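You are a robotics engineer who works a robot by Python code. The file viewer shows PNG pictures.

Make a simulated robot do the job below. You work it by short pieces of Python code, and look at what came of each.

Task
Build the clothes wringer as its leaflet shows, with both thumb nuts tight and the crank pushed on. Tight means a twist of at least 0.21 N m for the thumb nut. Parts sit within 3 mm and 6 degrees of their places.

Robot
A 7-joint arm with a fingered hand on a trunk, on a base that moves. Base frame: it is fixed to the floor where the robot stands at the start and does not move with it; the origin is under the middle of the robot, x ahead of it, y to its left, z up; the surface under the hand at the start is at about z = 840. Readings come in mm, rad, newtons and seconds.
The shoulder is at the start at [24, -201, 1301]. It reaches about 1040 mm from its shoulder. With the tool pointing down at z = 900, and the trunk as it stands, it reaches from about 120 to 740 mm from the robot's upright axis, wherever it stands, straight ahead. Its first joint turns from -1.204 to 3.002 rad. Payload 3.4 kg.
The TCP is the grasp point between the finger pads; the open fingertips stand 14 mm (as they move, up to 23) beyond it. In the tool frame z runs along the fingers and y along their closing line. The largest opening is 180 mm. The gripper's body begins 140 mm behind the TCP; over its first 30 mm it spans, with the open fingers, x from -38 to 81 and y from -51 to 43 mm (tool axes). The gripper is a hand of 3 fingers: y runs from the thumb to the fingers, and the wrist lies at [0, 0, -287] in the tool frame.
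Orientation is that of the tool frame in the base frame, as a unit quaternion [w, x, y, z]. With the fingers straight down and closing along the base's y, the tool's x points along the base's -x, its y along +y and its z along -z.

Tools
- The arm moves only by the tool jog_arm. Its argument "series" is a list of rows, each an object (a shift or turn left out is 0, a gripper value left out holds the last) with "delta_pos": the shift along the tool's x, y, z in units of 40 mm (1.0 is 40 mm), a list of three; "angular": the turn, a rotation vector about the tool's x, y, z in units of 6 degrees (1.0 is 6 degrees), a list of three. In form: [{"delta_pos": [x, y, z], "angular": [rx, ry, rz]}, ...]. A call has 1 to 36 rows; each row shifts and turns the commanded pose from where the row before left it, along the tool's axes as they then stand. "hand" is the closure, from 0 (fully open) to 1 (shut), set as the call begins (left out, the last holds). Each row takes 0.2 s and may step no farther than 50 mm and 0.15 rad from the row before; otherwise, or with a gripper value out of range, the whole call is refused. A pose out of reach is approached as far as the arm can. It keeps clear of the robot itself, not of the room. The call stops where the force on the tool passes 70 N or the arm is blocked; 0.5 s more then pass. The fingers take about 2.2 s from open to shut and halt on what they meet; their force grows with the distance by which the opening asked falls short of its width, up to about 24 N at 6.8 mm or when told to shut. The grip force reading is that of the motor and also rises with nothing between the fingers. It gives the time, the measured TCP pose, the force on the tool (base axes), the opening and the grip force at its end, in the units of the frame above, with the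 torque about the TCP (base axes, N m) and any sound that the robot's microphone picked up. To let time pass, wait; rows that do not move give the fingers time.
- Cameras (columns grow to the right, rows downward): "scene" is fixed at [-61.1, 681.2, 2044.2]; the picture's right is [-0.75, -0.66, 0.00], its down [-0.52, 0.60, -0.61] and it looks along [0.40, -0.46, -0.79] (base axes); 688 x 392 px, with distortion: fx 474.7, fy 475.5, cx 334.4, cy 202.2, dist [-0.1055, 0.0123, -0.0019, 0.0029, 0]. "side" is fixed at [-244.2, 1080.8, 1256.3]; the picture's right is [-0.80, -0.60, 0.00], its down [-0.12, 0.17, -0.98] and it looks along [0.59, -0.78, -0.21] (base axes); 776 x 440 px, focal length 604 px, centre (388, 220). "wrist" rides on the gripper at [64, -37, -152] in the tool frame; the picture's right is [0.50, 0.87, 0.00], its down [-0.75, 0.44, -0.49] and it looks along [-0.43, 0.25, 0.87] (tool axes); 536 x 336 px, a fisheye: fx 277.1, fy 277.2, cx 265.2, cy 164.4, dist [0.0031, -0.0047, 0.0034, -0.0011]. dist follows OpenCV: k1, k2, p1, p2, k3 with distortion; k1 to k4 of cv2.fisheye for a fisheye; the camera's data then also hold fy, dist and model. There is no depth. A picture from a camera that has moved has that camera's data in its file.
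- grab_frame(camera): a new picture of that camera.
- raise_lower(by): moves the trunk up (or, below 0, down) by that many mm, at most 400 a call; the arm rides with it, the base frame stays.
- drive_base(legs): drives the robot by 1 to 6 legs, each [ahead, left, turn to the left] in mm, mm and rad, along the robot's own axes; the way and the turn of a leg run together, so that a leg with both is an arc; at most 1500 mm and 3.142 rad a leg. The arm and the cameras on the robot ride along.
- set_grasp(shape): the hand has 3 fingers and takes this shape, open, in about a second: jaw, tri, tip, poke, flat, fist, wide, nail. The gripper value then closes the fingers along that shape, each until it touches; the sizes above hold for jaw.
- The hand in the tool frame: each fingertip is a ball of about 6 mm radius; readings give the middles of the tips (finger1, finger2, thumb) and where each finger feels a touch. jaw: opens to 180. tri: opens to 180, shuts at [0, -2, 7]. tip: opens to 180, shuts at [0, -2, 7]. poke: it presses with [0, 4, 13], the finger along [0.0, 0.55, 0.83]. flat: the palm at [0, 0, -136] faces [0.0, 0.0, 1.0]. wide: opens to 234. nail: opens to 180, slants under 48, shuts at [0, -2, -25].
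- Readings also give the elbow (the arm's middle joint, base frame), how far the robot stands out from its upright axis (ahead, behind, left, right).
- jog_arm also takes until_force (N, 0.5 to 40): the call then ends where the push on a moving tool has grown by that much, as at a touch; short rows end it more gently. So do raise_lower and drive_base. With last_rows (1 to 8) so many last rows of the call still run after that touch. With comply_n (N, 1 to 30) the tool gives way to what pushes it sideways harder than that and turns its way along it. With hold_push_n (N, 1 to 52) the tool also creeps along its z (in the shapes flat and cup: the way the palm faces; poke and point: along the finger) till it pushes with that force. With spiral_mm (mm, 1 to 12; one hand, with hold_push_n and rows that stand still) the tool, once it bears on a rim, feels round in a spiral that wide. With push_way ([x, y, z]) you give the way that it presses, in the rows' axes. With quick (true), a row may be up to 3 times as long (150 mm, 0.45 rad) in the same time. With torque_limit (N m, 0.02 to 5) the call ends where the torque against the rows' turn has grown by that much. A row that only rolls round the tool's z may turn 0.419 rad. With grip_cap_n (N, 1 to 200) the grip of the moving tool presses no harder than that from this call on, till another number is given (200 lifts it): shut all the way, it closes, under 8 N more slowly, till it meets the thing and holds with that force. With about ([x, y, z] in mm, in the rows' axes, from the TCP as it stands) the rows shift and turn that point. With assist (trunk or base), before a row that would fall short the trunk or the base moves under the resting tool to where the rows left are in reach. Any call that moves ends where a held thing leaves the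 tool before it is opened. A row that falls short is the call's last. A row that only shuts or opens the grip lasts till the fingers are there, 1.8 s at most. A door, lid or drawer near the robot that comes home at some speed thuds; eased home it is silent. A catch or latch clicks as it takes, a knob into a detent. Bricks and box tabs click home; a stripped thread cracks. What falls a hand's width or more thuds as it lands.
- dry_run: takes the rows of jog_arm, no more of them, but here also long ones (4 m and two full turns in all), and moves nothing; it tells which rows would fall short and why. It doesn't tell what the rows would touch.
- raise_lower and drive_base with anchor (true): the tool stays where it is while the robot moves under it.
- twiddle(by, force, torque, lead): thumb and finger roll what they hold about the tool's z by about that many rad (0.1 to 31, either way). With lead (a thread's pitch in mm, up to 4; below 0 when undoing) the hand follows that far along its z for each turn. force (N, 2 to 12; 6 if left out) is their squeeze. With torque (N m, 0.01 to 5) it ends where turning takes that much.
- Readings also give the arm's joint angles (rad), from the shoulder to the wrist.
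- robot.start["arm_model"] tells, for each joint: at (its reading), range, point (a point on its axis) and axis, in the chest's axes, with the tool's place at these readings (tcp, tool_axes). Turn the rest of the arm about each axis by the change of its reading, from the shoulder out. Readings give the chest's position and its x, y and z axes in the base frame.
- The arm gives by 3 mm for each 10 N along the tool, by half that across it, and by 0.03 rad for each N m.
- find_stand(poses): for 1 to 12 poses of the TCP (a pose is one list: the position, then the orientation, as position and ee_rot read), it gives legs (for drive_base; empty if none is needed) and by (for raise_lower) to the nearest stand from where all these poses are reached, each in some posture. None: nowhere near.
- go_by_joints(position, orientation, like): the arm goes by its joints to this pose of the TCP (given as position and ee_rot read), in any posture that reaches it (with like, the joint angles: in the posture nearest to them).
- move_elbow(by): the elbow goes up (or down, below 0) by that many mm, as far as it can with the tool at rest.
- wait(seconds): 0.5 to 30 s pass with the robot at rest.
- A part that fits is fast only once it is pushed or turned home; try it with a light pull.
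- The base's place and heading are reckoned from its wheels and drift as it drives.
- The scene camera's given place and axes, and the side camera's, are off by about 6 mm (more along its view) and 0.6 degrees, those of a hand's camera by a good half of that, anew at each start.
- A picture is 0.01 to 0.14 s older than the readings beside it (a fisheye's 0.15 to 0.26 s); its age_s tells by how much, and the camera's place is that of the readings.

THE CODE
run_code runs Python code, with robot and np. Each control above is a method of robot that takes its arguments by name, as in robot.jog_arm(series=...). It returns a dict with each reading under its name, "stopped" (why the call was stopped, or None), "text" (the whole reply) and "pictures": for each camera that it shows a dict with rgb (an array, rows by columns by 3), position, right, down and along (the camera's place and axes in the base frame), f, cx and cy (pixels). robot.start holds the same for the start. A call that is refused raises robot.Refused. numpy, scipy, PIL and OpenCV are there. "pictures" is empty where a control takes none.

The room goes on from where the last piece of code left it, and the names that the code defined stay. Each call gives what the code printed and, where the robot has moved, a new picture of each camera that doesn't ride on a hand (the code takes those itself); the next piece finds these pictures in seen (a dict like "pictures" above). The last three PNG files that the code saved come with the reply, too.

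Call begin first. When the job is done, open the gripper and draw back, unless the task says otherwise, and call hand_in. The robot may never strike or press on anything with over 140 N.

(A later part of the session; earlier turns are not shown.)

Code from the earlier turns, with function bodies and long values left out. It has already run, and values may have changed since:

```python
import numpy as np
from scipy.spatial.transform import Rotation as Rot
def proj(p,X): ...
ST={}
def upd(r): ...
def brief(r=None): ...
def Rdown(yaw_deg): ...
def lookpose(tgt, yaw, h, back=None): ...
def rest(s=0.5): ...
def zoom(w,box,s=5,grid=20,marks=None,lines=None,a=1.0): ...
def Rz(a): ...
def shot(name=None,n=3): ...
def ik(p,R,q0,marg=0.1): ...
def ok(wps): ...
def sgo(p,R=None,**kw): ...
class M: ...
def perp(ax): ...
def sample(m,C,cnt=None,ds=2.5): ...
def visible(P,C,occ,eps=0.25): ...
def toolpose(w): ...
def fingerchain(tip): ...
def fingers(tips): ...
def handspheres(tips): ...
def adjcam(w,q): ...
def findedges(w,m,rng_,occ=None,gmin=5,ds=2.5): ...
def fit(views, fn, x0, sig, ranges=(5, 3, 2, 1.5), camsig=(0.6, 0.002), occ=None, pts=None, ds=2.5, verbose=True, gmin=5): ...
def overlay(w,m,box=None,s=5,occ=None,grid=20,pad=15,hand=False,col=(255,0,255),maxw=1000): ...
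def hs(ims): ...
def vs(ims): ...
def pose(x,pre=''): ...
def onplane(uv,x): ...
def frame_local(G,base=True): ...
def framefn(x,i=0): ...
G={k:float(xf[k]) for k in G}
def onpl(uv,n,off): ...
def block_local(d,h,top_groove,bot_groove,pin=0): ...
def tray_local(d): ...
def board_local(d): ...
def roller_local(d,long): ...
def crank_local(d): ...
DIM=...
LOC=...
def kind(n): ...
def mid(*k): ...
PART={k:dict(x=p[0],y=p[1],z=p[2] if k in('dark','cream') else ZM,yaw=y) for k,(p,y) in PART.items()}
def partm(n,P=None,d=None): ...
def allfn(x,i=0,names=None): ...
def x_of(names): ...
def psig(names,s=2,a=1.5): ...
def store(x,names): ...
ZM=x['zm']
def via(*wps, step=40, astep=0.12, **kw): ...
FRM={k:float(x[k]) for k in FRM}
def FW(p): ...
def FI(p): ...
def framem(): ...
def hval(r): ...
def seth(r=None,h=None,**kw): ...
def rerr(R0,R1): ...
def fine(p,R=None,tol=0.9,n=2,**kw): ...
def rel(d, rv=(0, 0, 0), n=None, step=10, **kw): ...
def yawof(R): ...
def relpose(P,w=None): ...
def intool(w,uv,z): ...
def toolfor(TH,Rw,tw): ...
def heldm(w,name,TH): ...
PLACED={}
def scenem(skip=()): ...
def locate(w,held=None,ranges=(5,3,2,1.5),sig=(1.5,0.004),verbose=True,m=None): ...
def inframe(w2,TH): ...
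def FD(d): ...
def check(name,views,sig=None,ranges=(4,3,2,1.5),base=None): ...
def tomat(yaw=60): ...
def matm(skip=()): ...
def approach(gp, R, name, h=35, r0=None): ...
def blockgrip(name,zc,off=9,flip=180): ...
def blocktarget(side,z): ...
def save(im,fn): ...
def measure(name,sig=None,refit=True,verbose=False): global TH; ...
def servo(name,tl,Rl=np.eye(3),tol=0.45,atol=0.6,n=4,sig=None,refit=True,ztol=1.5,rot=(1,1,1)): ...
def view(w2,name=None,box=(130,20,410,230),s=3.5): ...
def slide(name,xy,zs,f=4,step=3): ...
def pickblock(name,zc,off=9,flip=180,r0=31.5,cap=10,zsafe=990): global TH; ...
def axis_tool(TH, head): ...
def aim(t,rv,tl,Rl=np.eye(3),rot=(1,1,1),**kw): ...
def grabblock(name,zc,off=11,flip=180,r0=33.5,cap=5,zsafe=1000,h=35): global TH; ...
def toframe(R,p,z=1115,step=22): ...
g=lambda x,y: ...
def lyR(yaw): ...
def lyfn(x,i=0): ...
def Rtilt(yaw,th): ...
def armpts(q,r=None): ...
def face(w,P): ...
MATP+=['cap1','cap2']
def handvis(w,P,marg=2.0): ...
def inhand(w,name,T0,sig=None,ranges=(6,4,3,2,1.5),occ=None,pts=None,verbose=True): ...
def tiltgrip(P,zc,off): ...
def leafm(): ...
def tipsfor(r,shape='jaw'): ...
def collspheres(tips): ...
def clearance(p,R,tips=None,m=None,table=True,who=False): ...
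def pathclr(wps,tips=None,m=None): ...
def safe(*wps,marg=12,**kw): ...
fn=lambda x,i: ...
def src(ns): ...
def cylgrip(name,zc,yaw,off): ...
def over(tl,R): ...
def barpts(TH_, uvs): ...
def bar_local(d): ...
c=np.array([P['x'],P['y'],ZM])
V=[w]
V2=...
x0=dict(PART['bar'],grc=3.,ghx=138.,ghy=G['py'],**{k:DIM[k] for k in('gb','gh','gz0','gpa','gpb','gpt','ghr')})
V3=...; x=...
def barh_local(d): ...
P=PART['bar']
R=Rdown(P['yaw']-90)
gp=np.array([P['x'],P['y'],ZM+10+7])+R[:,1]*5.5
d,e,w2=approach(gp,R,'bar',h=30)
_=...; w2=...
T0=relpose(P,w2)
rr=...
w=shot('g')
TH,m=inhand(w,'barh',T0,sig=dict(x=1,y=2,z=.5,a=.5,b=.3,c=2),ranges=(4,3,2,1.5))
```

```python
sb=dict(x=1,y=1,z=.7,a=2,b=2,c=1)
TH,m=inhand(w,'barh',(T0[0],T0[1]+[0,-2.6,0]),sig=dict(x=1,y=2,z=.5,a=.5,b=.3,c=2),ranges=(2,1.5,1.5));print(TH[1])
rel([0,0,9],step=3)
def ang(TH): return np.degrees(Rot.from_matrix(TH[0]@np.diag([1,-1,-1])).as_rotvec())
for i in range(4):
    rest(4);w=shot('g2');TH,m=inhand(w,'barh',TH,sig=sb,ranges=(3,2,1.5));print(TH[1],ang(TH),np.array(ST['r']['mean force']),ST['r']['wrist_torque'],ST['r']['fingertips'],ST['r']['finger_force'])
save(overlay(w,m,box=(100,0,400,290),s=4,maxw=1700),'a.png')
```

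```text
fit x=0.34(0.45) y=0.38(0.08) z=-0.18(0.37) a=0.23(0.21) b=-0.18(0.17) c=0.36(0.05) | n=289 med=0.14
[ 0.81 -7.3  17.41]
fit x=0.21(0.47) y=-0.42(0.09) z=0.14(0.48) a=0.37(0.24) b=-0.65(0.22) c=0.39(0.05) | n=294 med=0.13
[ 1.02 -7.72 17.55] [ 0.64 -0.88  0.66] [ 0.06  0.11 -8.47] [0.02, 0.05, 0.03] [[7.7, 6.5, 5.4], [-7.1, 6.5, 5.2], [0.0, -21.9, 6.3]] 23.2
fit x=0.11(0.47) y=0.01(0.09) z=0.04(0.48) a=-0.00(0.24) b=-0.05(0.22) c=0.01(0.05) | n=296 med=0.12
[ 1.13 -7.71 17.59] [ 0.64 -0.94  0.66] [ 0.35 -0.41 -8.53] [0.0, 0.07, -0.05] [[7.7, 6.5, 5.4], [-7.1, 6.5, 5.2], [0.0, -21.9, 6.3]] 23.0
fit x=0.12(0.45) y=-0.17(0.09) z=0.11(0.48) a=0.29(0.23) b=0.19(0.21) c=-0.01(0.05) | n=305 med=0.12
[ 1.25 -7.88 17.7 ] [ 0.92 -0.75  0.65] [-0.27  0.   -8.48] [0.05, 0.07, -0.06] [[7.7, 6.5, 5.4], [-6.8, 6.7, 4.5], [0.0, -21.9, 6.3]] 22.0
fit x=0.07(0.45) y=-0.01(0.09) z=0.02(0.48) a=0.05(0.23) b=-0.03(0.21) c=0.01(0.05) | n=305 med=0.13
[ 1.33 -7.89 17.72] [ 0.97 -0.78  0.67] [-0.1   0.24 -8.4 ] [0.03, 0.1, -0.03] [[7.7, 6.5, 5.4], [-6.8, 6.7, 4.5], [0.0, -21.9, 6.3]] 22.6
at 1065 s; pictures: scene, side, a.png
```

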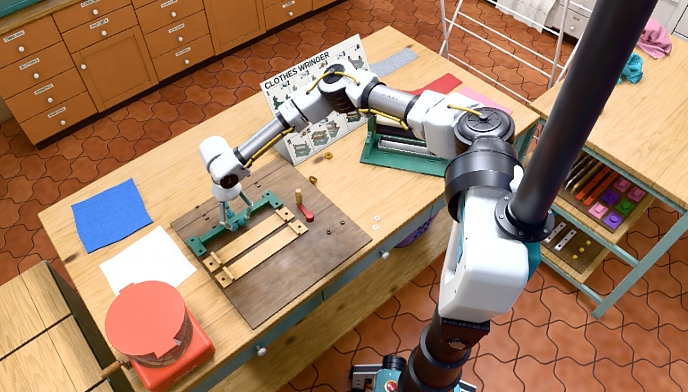

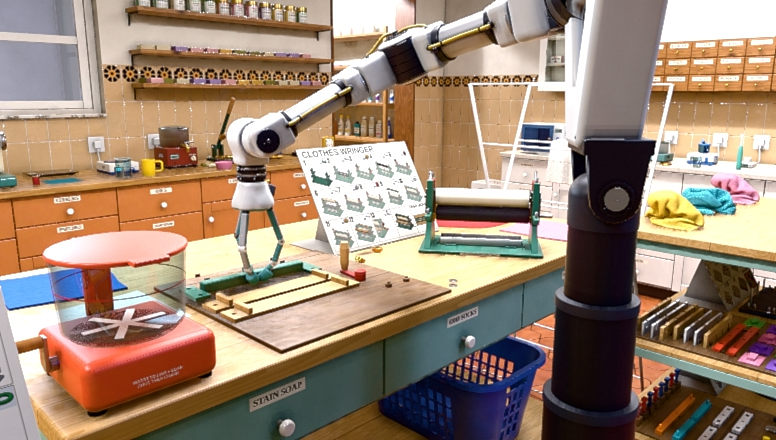

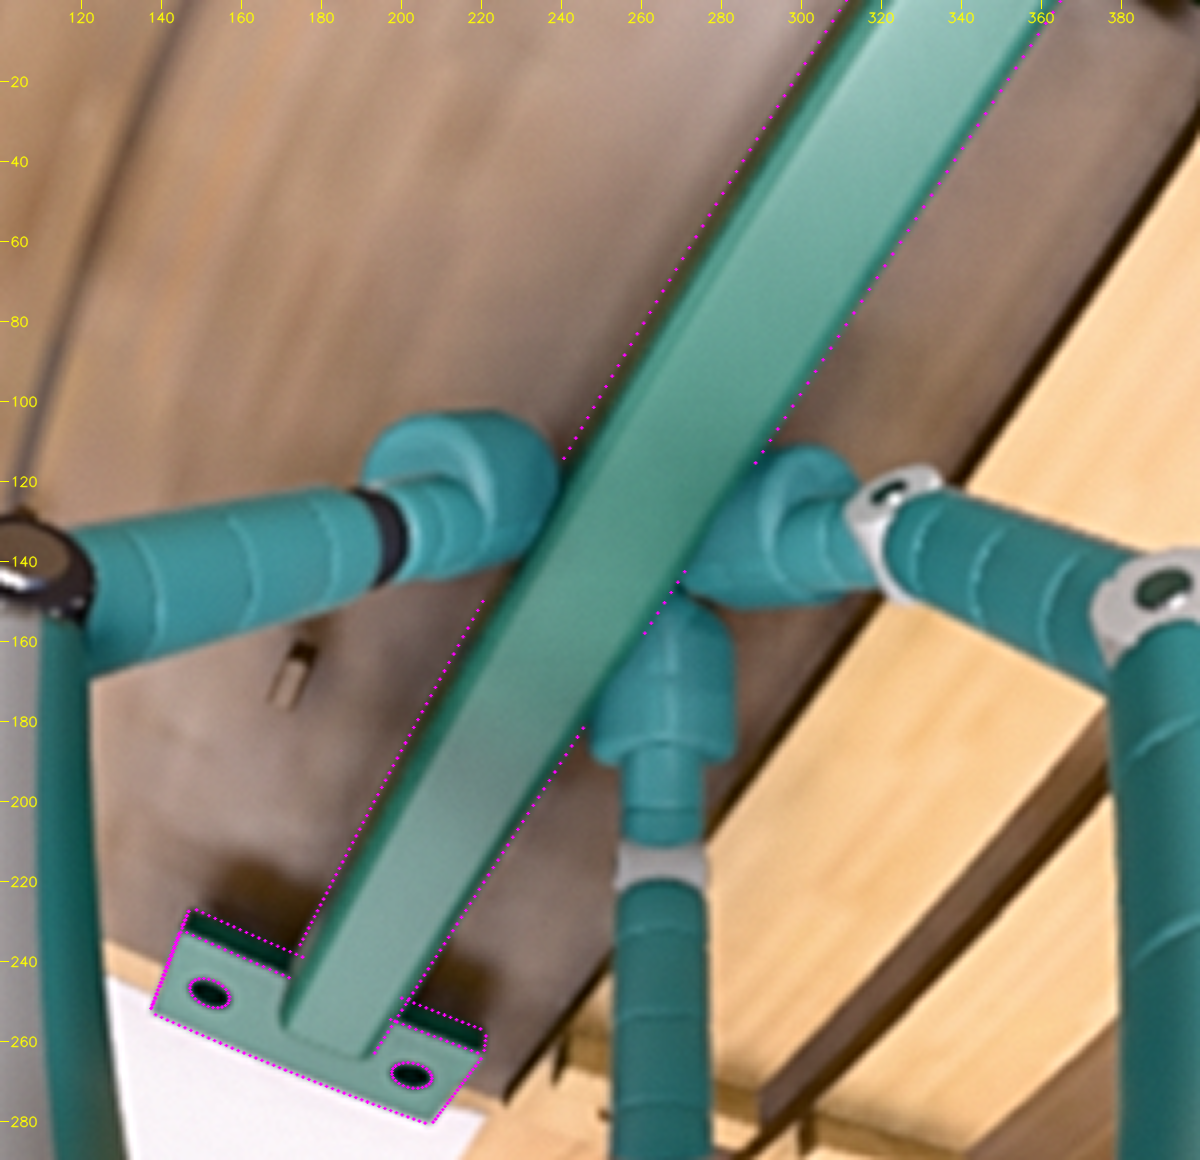

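```python
TB0=np.array([0.6,-7.8,17.6])
def mbar(verbose=False,n=3):
    global TH
    w=shot('last',n=n)
    TH,_=inhand(w,'barh',(TH[0],np.array([TB0[0],TH[1][1],TB0[2]])),sig=dict(x=.25,y=1,z=.3,a=1.5,b=1.5,c=1),ranges=(3,2,1.5),verbose=verbose)
    w2=locate(w,('barh',TH),verbose=verbose);t,rv=inframe(w2,TH);return t,rv,w2
def holes(t,rv):
    Rl=Rot.from_rotvec(np.radians(rv)).as_matrix()
    return np.array([Rl@[s*138.1,u*24.6,0]+t-[s*138.02,u*24.63,0] for s,u in((-1,-1),(-1,1),(1,-1),(1,1))])
MATP[:]=['board1','board2','crank']
pf,Rf=toolfor(TH,Rz(FRM['fyaw']),FW([0,0,1085]));print(pf,yawof(Rf))
via((ST['p']+[0,0,70],None),step=10)
via(([640,120,1040],Rdown(160)),([570,-100,1105],Rdown(135)),step=14,astep=0.03)
w=shot('g2');TH,m=inhand(w,'barh',TH,sig=sb,ranges=(3,2,1.5));print(TH[1],ang(TH),ST['r']['elbow']);brief()
```

```text
[ 506.8  -341.51 1103.26] 117.66842190055665
fit x=-0.03(0.44) y=-0.20(0.09) z=0.44(0.47) a=-0.44(0.24) b=-0.34(0.22) c=-1.22(0.05) | n=289 med=0.15
[ 1.3  -8.09 18.16] [ 0.52 -1.13 -0.55] [274.5, -324.3, 1399.8]
t=1074.6 p=[569.4, -101.7, 1104.7] z=[ 0.01 -0.   -1.  ] y=[-0.71  0.7  -0.01] F=[-0.9, 0.1, -7.9] T=[0.06, 0.07, -0.02] w=26.9 ff=23.0 {'mean force': [0.42, -0.25, -7.99], 'touch': [[7.6, 2.9, 6.1], [-6.8, 2.1, 6.7], [-0.5, -19.1, 6.2]]}
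at 1075 s; pictures: scene, side
```

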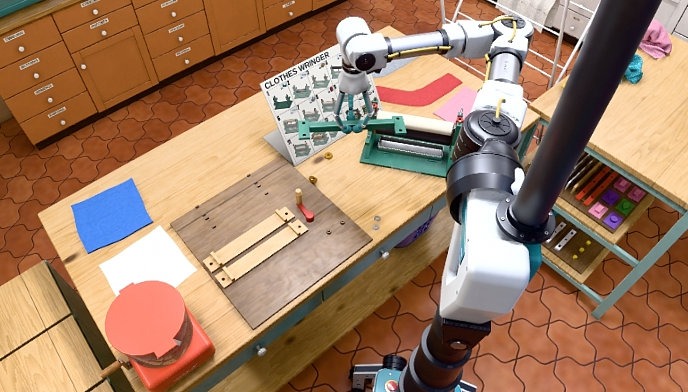

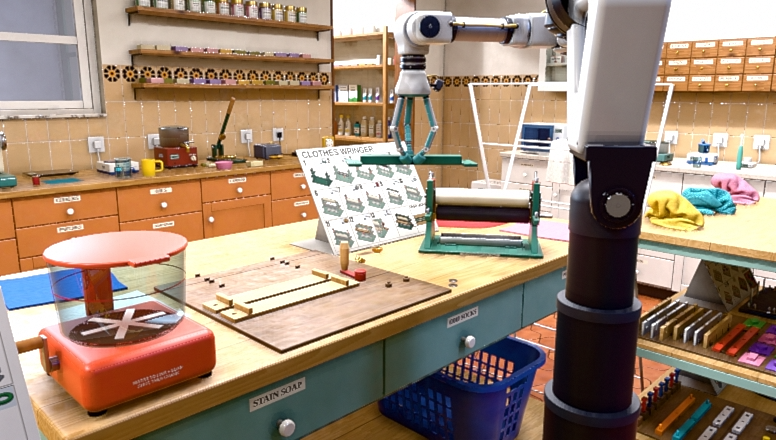

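```python
pf,Rf=toolfor(TH,Rz(FRM['fyaw']),FW([0,0,1085]))
via((pf,Rf),step=14,astep=0.03);rest(1)
t,rv,w2=mbar(True);print(t,rv,TH[1],ang(TH));print(holes(t,rv));print(ST['r']['elbow'])
r=aim(t,rv,[0,0,1066],step=5);rest(1)
t,rv,w2=mbar(True);print(t,rv,TH[1],ang(TH));print(holes(t,rv))
save(view(w2,'barh',box=(60,0,480,310),s=3.6),'a.png')
```

```text
fit x=0.07(0.23) y=-0.13(0.07) z=0.19(0.27) a=-0.13(0.24) b=0.26(0.15) c=0.10(0.04) | n=290 med=0.22
fit  | n=654 med=0.33
[   0.31   -1.45 1087.01] [-0.22 -0.48 -0.27] [ 0.67 -8.22 17.79] [ 0.39 -0.86 -0.45]
[[   0.12   -0.78 1085.95]
 [   0.35   -0.84 1085.77]
 [   0.26   -2.07 1088.26]
 [   0.49   -2.13 1088.07]]
[137.3, -349.1, 1395.7]
fit x=0.06(0.23) y=-0.00(0.07) z=0.14(0.28) a=-0.20(0.24) b=0.00(0.15) c=0.02(0.04) | n=291 med=0.21
fit  | n=691 med=0.32
[  -0.49   -0.28 1065.59] [-0.22 -0.06 -0.3 ] [ 0.66 -8.22 17.74] [ 0.19 -0.86 -0.43]
[[  -0.69    0.47 1065.54]
 [  -0.44    0.41 1065.35]
 [  -0.54   -0.97 1065.83]
 [  -0.28   -1.03 1065.64]]
at 1084 s; pictures: scene, side, a.png
```

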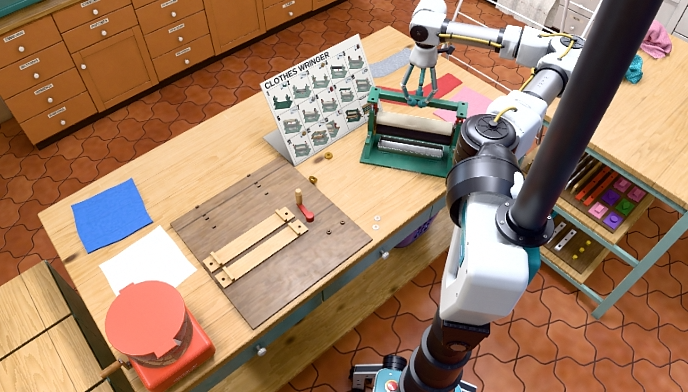

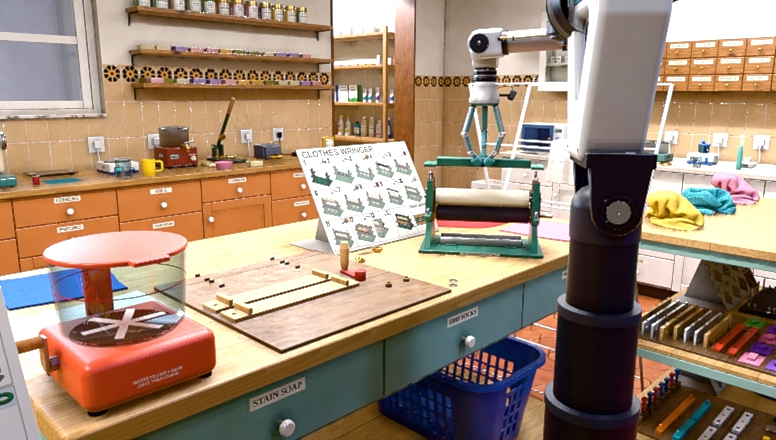

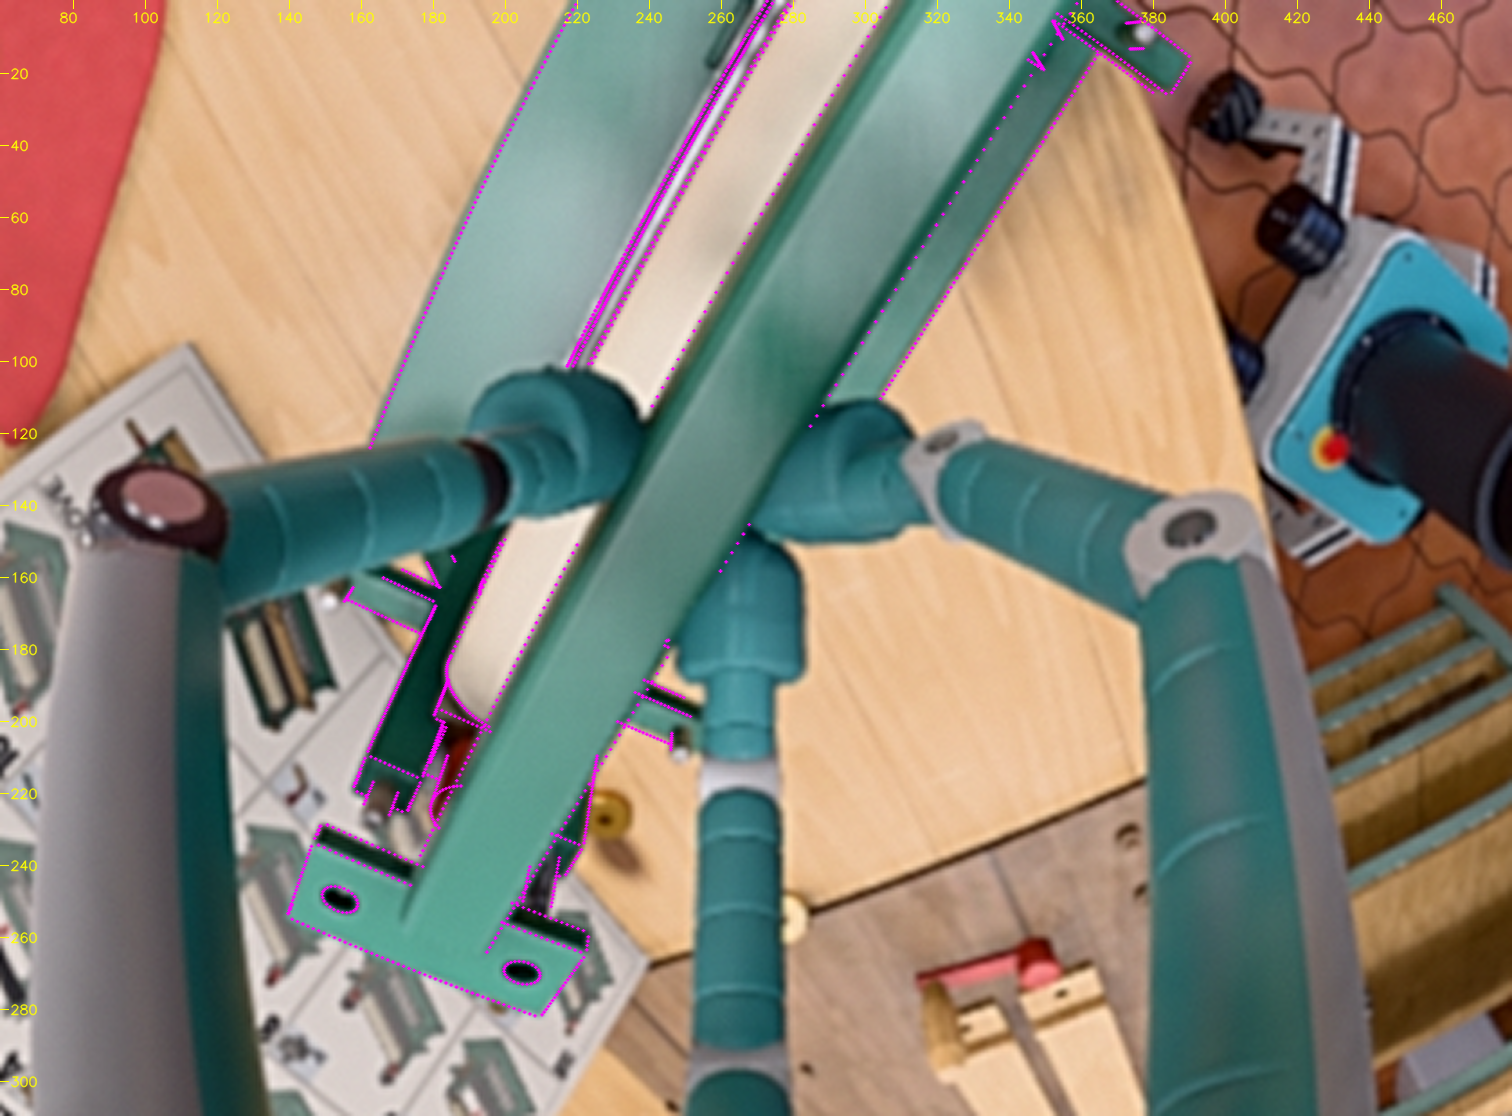

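```python
Rt_=Rot.from_rotvec(np.radians([0,-0.3,0])).as_matrix()
def rep(t,rv):
    H=holes(t,rv);print('t',t,'rv',rv,'LF',H[0],'RB',H[3],'F',ST['r'].get('mean force'),'T',ST['r']['wrist_torque'],'ang',ang(TH));return H
for i in range(7):
    r=aim(t,rv,[0,0,1055.5],Rt_,step=4,until_force=3);rest(0.7)
    t,rv,w2=mbar();H=rep(t,rv)
    if r['stopped']: print(r['stopped'])
    if np.abs(H[:,:2]).max()<0.4: break
save(view(w2,'barh',box=(120,170,260,300),s=8),'a.png')
```

```text
t [  -0.02   -0.04 1055.55] rv [ 0.15 -0.48  0.21] LF [  -0.01   -0.5  1054.33] RB [  -0.04    0.42 1056.77] F [0.03, 0.04, -8.31] T [0.11, 0.0, -0.01] ang [ 0.15 -0.79 -0.44]
t [   0.42   -0.26 1056.21] rv [-0.2   0.09 -0.27] LF [   0.22    0.43 1056.51] RB [   0.61   -0.95 1055.91] F [0.1, -0.38, -8.13] T [0.07, 0.05, -0.03] ang [ 0.16 -0.79 -0.45]
t [  -0.37   -0.16 1054.92] rv [ 0.22 -0.3   0.21] LF [  -0.36   -0.64 1054.1 ] RB [  -0.39    0.32 1055.74] F [0.19, -0.09, -8.17] T [0.07, 0.01, 0.0] ang [ 0.2  -0.83 -0.41]
t [  -0.79    0.65 1055.41] rv [ 0.29 -0.39  0.21] LF [  -0.77    0.16 1054.36] RB [  -0.81    1.13 1056.47] F [-0.29, 0.05, -8.68] T [0.08, 0.01, 0.01] ang [ 0.23 -0.82 -0.43]
t [   0.72   -0.56 1055.65] rv [-0.49 -0.45 -0.3 ] LF [   0.52    0.18 1054.77] RB [   0.92   -1.31 1056.54] F [-0.03, -0.39, -8.3] T [0.08, 0.02, -0.01] ang [ 0.16 -0.84 -0.42]
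t [  -0.61    0.77 1055.37] rv [ 0.3  -0.19  0.22] LF [  -0.6     0.28 1054.79] RB [  -0.63    1.26 1055.95] F [0.19, -0.05, -8.56] T [0.09, 0.05, -0.01] ang [ 0.16 -0.81 -0.41]
t [   0.57   -0.29 1055.91] rv [ 0.09 -0.15 -0.26] LF [   0.37    0.37 1055.5 ] RB [   0.76   -0.95 1056.31] F [-0.05, 0.19, -8.24] T [0.06, -0.02, -0.02] ang [ 0.2  -0.85 -0.43]
at 1098 s; pictures: scene, side, a.png
```

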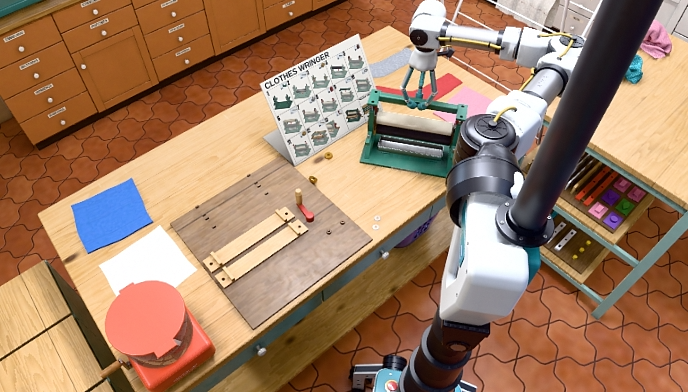

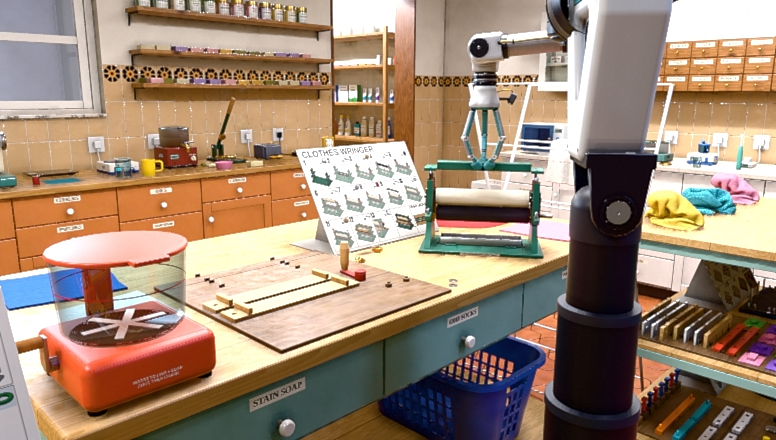

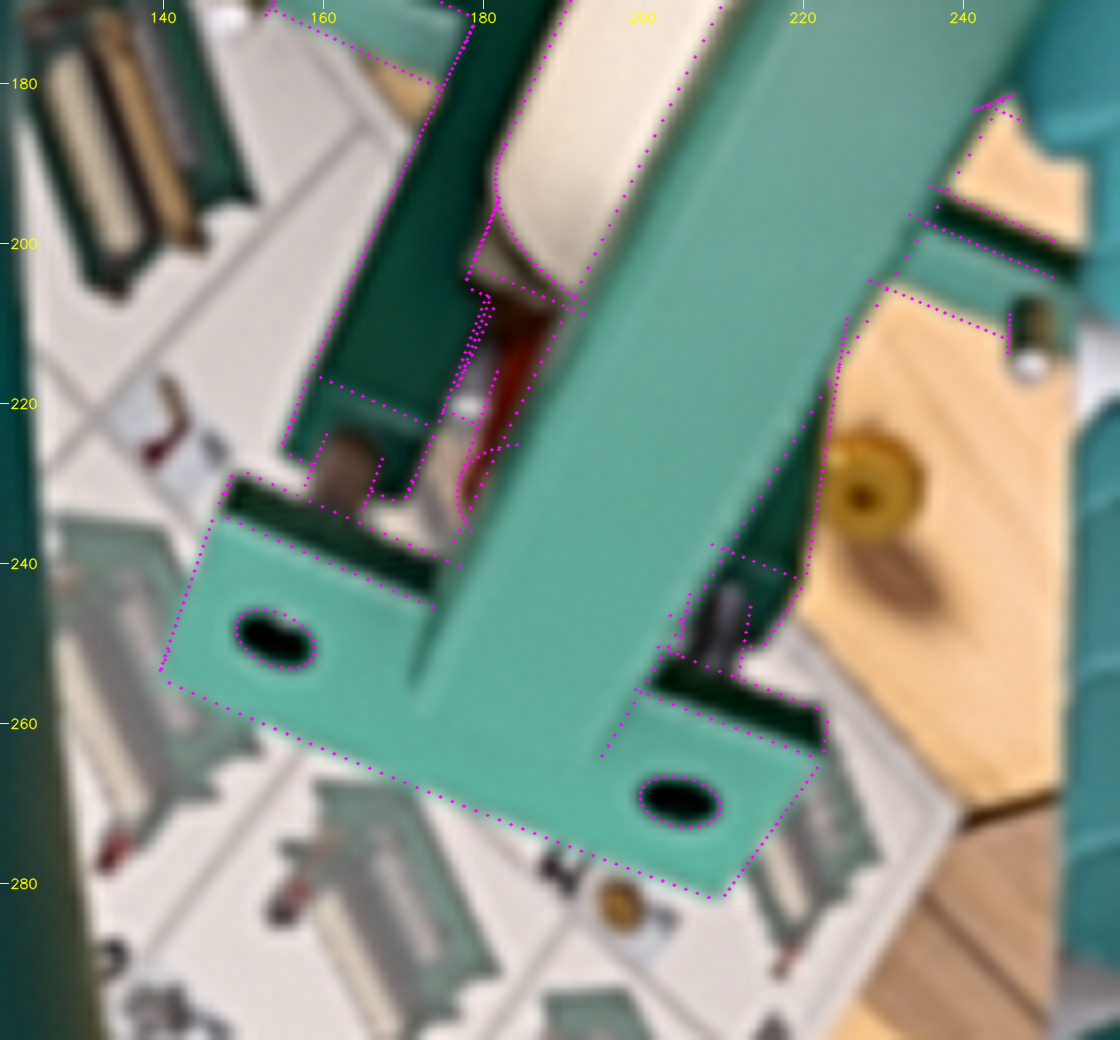

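```python
def barstep(z,pitch,g=0.5,xy=(0,0),yaw=0,f=3):
    global t,rv,w2
    d=np.array([(xy[0]-t[0])*g,(xy[1]-t[1])*g,z-t[2]]);e=np.array([-rv[0]*g,(pitch-rv[1])*0.7,(yaw-rv[2])*g])
    ew=FD(np.radians(e));r=rel(FD(d)-np.cross(ew,ST['R']@TH[1]),ew,step=1.5,until_force=f);s=r['stopped'];rest(0.7)
    t,rv,w2=mbar();H=rep(t,rv)
    if s: print('   STOP')
    return H,s
for i in range(5):
    H,s=barstep(1055,-0.6)
    if np.abs(H[0,:2]).max()<0.3 and np.abs(H[3,:2]).max()<0.6: break
for z in(1053.5,1052,1050.5,1049,1047):
    H,s=barstep(z,-0.6)
    if s or ST['r']['mean force'][2]>-7.2: break
save(view(w2,'barh',box=(120,170,260,300),s=8),'a.png')
```

```text
t [   0.28   -0.87 1055.07] rv [-0.15 -0.7   0.12] LF [   0.26   -1.12 1053.44] RB [   0.3    -0.62 1056.69] F [-0.38, -0.06, -8.45] T [0.09, 0.02, 0.05] ang [ 0.23 -0.88 -0.37]
t [   0.19    0.04 1054.6 ] rv [-0.23 -0.72  0.18] LF [   0.19   -0.36 1052.97] RB [   0.18    0.43 1056.23] F [0.14, -0.36, -8.61] T [0.04, 0.04, 0.01] ang [ 0.14 -0.87 -0.4 ]
t [   0.51    0.12 1055.33] rv [-0.02 -0.54 -0.3 ] LF [   0.31    0.88 1054.02] RB [   0.71   -0.64 1056.63] F [0.12, 0.07, -8.06] T [0.06, 0.05, 0.0] ang [ 0.11 -0.85 -0.42]
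t [   0.42    0.08 1055.36] rv [-0.02 -0.56 -0.3 ] LF [   0.22    0.82 1054.02] RB [   0.62   -0.66 1056.7 ] F [0.16, 0.22, -8.53] T [0.09, 0.04, 0.0] ang [ 0.1  -0.84 -0.43]
t [  -0.9    -0.41 1053.85] rv [-0.1  -0.63  0.15] LF [  -0.9    -0.74 1052.37] RB [  -0.89   -0.07 1055.33] F [-0.28, -0.16, -8.16] T [0.05, 0.01, 0.0] ang [ 0.21 -0.87 -0.38]
t [  -0.85   -0.43 1053.83] rv [-0.11 -0.63  0.14] LF [  -0.86   -0.75 1052.35] RB [  -0.84   -0.12 1055.31] F [0.23, 0.07, -8.57] T [0.1, 0.03, 0.02] ang [ 0.18 -0.86 -0.39]
t [   0.61   -0.1  1052.76] rv [ 0.11 -0.49  0.18] LF [   0.61   -0.49 1051.52] RB [   0.61    0.29 1053.99] F [-0.03, 0.13, -8.67] T [0.09, 0.03, -0.02] ang [ 0.16 -0.88 -0.4 ]
t [  -0.19    0.25 1049.85] rv [ 0.04 -0.5   0.19] LF [  -0.18   -0.17 1048.63] RB [  -0.2     0.68 1051.07] F [0.1, -0.04, -8.56] T [0.08, -0.02, 0.01] ang [ 0.11 -0.88 -0.41]
t [   0.77    0.07 1048.58] rv [-0.06 -0.92 -0.27] LF [   0.59    0.76 1046.37] RB [   0.95   -0.62 1050.78] F [-0.22, -0.15, -8.77] T [0.07, 0.03, -0.02] ang [ 0.07 -0.89 -0.44]
t [  -0.06    0.1  1047.75] rv [ 0.12 -0.37 -0.28] LF [  -0.26    0.79 1046.81] RB [   0.13   -0.6  1048.7 ] F [0.05, 0.04, -7.97] T [0.08, -0.01, 0.0] ang [ 0.15 -0.87 -0.42]
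at 1117 s; pictures: scene, side, a.png
```

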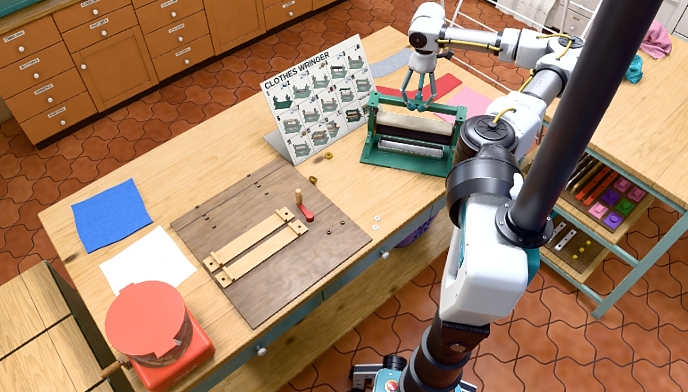

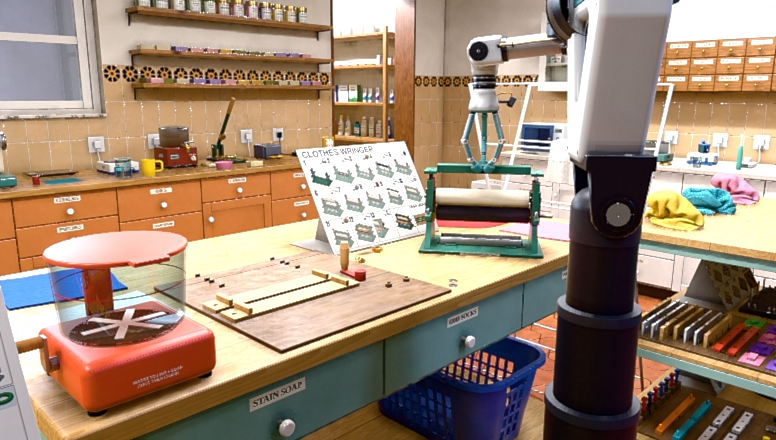

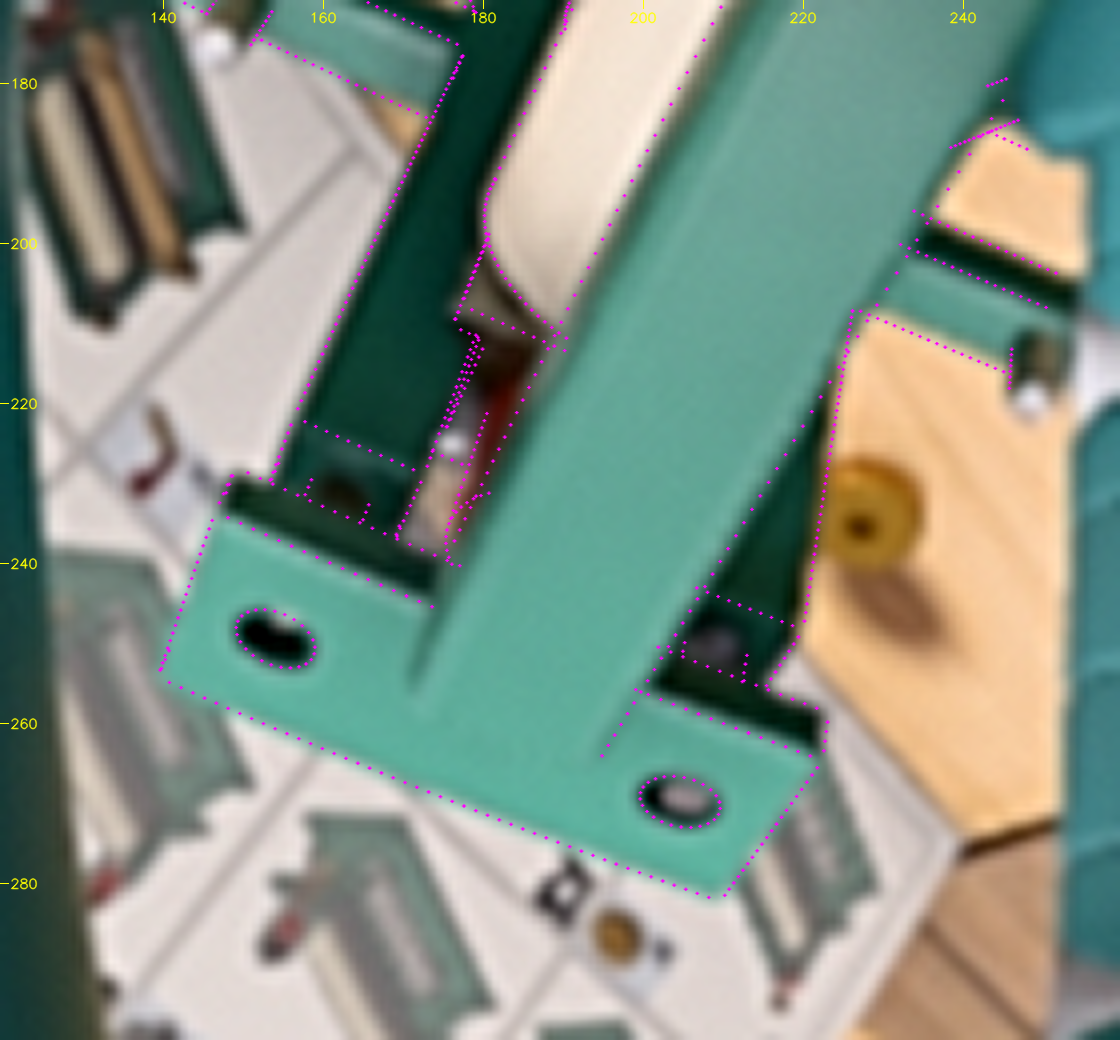

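```python
for z in(1045,1043,1041,1039,1036,1033,1030,1028,1026.5,1025):
    H,s=barstep(z,0,g=0.4)
    if s or ST['r']['mean force'][2]>-6: break
save(view(w2,'barh',box=(120,170,260,300),s=8),'a.png')
```

```text
t [  -0.19   -0.33 1044.58] rv [-0.16 -0.35  0.18] LF [  -0.19   -0.75 1043.81] RB [  -0.19    0.08 1045.35] F [-0.29, 0.22, -8.29] T [0.07, 0.04, 0.0] ang [ 0.09 -0.88 -0.38]
t [   0.04   -0.26 1043.25] rv [-0.02  0.3   0.17] LF [   0.04   -0.65 1043.97] RB [   0.05    0.12 1042.52] F [-0.09, 0.16, -8.38] T [0.1, 0.05, 0.0] ang [ 0.07 -0.84 -0.4 ]
t [   0.04    0.31 1040.87] rv [-0.09 -0.13 -0.21] LF [  -0.12    0.84 1040.61] RB [   0.21   -0.22 1041.14] F [-0.22, 0.28, -8.67] T [0.07, 0.04, 0.03] ang [ 0.09 -0.91 -0.49]
t [   0.51    0.23 1039.09] rv [-0.27 -0.2  -0.21] LF [   0.34    0.77 1038.73] RB [   0.68   -0.31 1039.45] F [-0.04, 0.33, -8.51] T [0.05, 0.02, 0.01] ang [-0.08 -0.88 -0.48]
t [   0.25    0.06 1036.1 ] rv [ 0.17 -0.03  0.17] LF [   0.24   -0.31 1035.95] RB [   0.26    0.44 1036.26] F [-0.34, 0.11, -8.66] T [0.07, 0.03, 0.0] ang [ 0.08 -0.91 -0.39]
t [   0.8     0.64 1032.28] rv [-0.56  0.42  0.06] LF [   0.75    0.53 1033.53] RB [   0.84    0.75 1031.04] F [0.03, 0.15, -8.37] T [0.05, 0.04, 0.05] ang [ 0.09 -0.92 -0.39]
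t [  -0.52    0.19 1030.87] rv [ 0.02 -0.43  0.17] LF [  -0.52   -0.19 1029.84] RB [  -0.51    0.57 1031.9 ] F [0.14, -0.1, -7.61] T [0.07, 0.02, 0.0] ang [-0.07 -0.55 -0.36]
t [  -0.91   -0.36 1030.47] rv [-0.12 -0.47  0.1 ] LF [  -0.94   -0.57 1029.4 ] RB [  -0.88   -0.16 1031.54] F [-0.57, -0.16, -7.25] T [0.06, 0.07, 0.02] ang [-0.12 -0.45 -0.49]
   STOP
at 1134 s; pictures: scene, side, a.png
```

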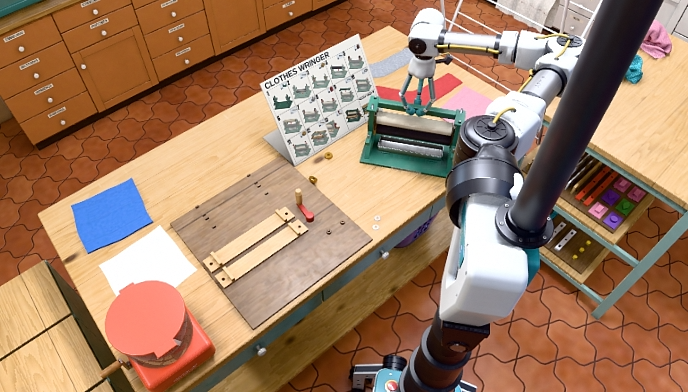

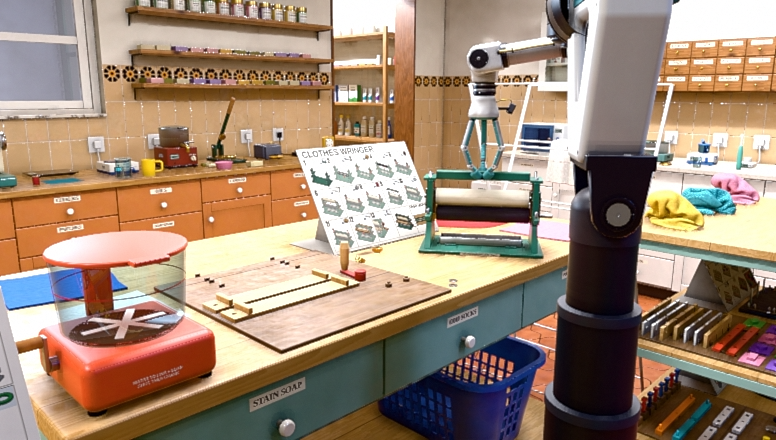

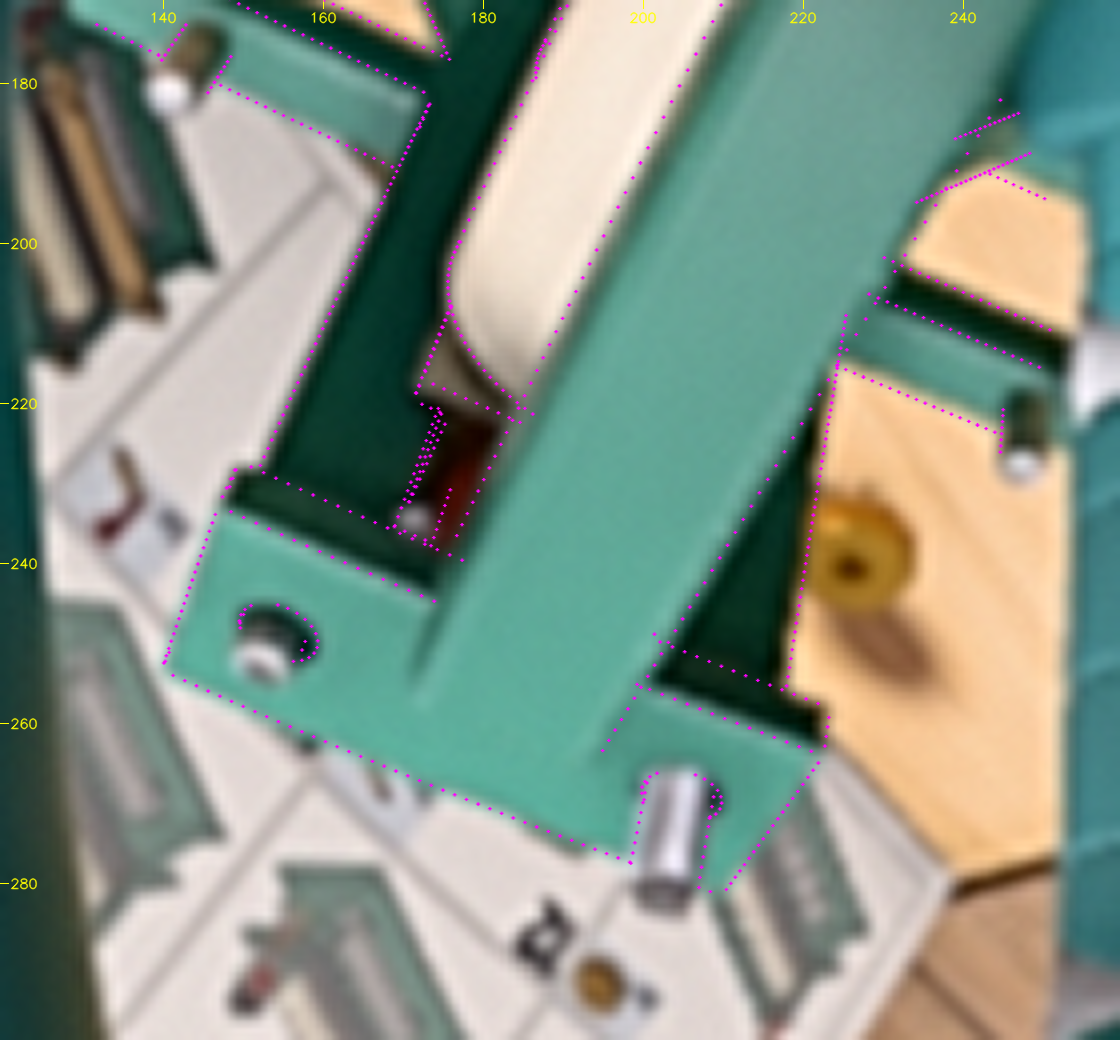

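```python
for i in range(6):
    rel([0,0,-1.2],step=1.5,until_force=6);rest(0.7);t,rv,w2=mbar();H=rep(t,rv)
    if ST['r']['mean force'][2]>-1: break
if ST['r']['mean force'][2]>-2.5:
    seth(32);brief()
    rel([0,0,50],step=10,until_force=5)
    PLACED['bar']=(np.eye(3),np.array([0,0,1028.5]))
    V=[shot('b1')]
    for tgt,yaw in((FW([138,0,1035]),117),(FW([138,0,1035]),-10),(FW([-138,0,1035]),27)):
        p,R=lookpose(tgt,yaw,1105);safe((p,R),marg=10);rest();V.append(shot())
    x,ws,m,o=check('bar',V,sig=dict(x=1,y=1,z=3,a=2,b=1,c=.5))
    save(hs([overlay(ws[i],m+o,box=(190,80,350,230),s=4) for i in(1,2,3)]),'a.png')
```

```text
t [  -0.86   -0.42 1030.5 ] rv [-0.13 -0.39  0.1 ] LF [  -0.89   -0.62 1029.63] RB [  -0.82   -0.21 1031.38] F [1.17, -0.05, -4.97] T [0.06, -0.02, 0.02] ang [-0.15 -0.52 -0.47]
t [  -1.02   -0.36 1030.18] rv [-0.03 -0.42  0.1 ] LF [  -1.05   -0.57 1029.19] RB [  -0.99   -0.15 1031.17] F [1.4, -0.71, -1.95] T [0.06, 0.02, 0.04] ang [-0.07 -0.53 -0.43]
t [  -0.97   -0.42 1030.14] rv [ 0.04 -0.33  0.08] LF [  -1.01   -0.58 1029.32] RB [  -0.92   -0.25 1030.96] F [0.96, 0.72, 0.47] T [0.05, -0.01, 0.02] ang [-0.02 -0.63 -0.43]
t=1141.7 p=[504.4, -341.7, 1048.8] z=[-0.01 -0.   -1.  ] y=[-0.45  0.89  0.  ] F=[-0.1, -0.1, 0.3] T=[0.01, -0.04, 0.0] w=52.0 ff=0.1 {'mean force': [-0.08, 0.05, -0.03]}
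fit x=0.01(0.06) y=0.21(0.04) z=1028.83(0.07) a=0.52(0.13) b=0.11(0.03) c=-0.10(0.02) | n=2035 med=0.31
at 1156 s; pictures: scene, side, a.png
```

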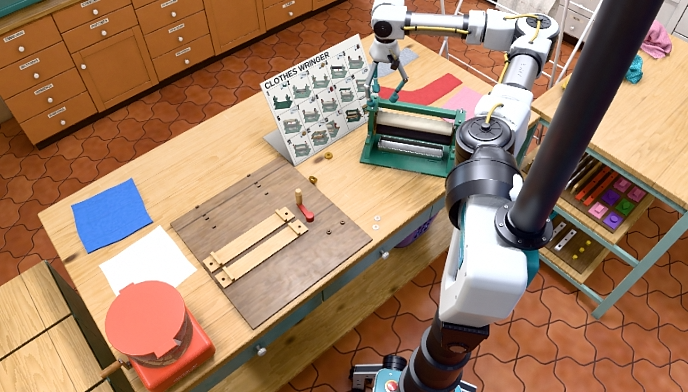

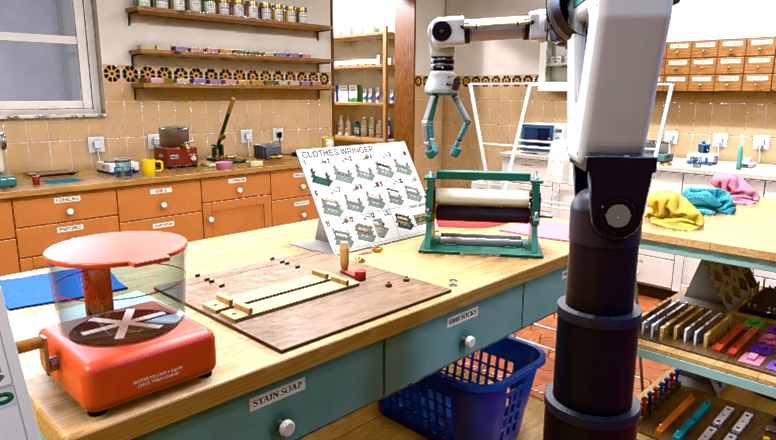

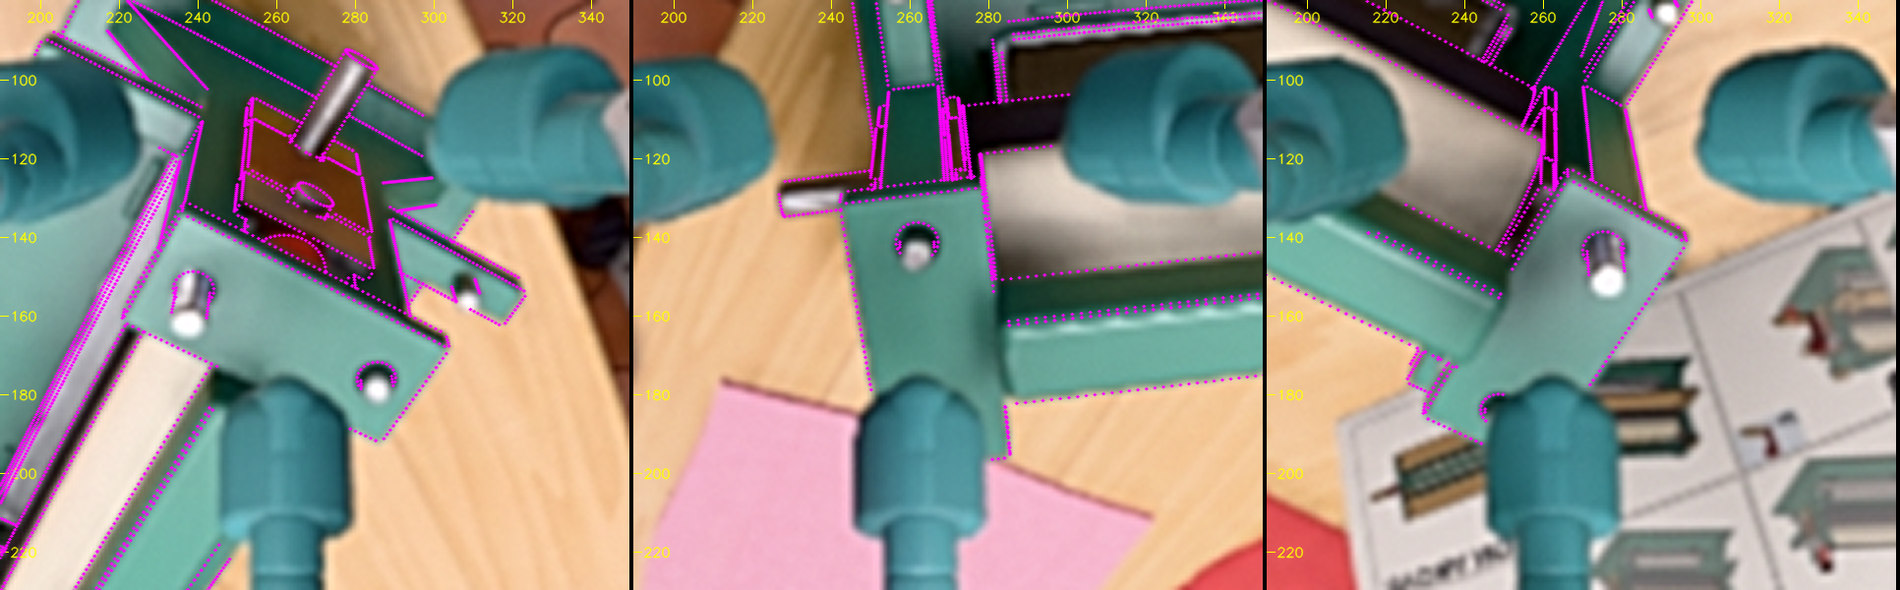

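```python
PLACED['bar']=(np.eye(3),np.array([0,0.2,1028.8]))
safe((ST['p']+[0,0,10],None),([560,-130,1110],Rdown(60)),([520,-70,980],Rdown(90)),marg=10)
upd(robot.set_grasp(shape='nail'));print(ST['r']['text'])
NT={}
for hh in(0.7,0.75,0.8,0.83,0.86,0.89,0.92,1.0):
    seth(h=hh,grip_cap_n=5);NT[hh]=np.array(ST['r']['fingertips']);print(hh,ST['r']['width'],ST['r']['fingertips'])
    if hh==0.86: w=shot('n86');sd=robot.grab_frame(camera='side')['pictures']['side']
seth(h=0.8)
save(zoom(w,(130,60,410,280),4),'a.png')
u=proj(sd,ST['p'][None])[0];save(zoom(sd,(u[0]-50,u[1]-90,u[0]+50,u[1]+20),8),'b.png')
```

```text
clock: 1160.8
position: [517.6, -72.2, 980.4]
ee_rot: [-0.004, 0.002, 1.0, 0.0]
contact_force: [-0.1, -1.0, 0.0]
wrist_torque: [0.0, 0.06, 0.03]
width: 179.8
finger_force: 0.1
shape: nail
fingertips: [[83.3, 48.0, 6.3], [-82.8, 48.0, 7.0], [-0.4, -96.3, 6.6]]
joint angles: [1.237, 1.773, -1.714, 2.327, 1.285, -1.192, -0.44]
elbow: [285.5, -319.5, 1414.2]
trunk travel left (down, up): [-507.0, 35.0]
robot x, y, heading: [15.4, 199.0, 0.52]
stands out: [401.0, 288.0, 251.0, 665.0]
chest position: [22.2, 192.6, 1402.9]
chest axes: [[0.8658, 0.5005, -0.0017], [-0.5005, 0.8657, 0.0061], [0.0045, -0.0045, 1.0]]
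0.7 53.9 [[29.8, 16.3, -16.7], [-29.2, 15.5, -16.7], [-0.2, -33.0, -17.4]]
0.75 44.7 [[24.8, 14.4, -23.8], [-24.7, 13.7, -25.6], [-0.1, -29.1, -24.7]]
0.8 35.7 [[21.3, 12.5, -23.9], [-22.2, 12.3, -24.0], [-0.4, -24.6, -25.2]]
0.83 29.2 [[18.7, 11.0, -25.3], [-18.5, 10.8, -24.1], [0.4, -21.3, -24.5]]
0.86 24.8 [[16.7, 9.3, -24.4], [-15.7, 10.1, -24.4], [0.0, -19.1, -24.5]]
0.89 19.3 [[13.2, 7.3, -24.8], [-13.6, 8.0, -25.4], [-0.6, -16.1, -25.0]]
0.92 14.2 [[12.4, 7.0, -24.5], [-11.4, 7.5, -24.8], [-0.8, -14.4, -24.5]]
1.0 0.0 [[4.6, 2.7, -25.3], [-5.5, 3.2, -23.2], [0.0, -5.5, -24.7]]
at 1178 s; pictures: scene, side, a.png, b.png
```

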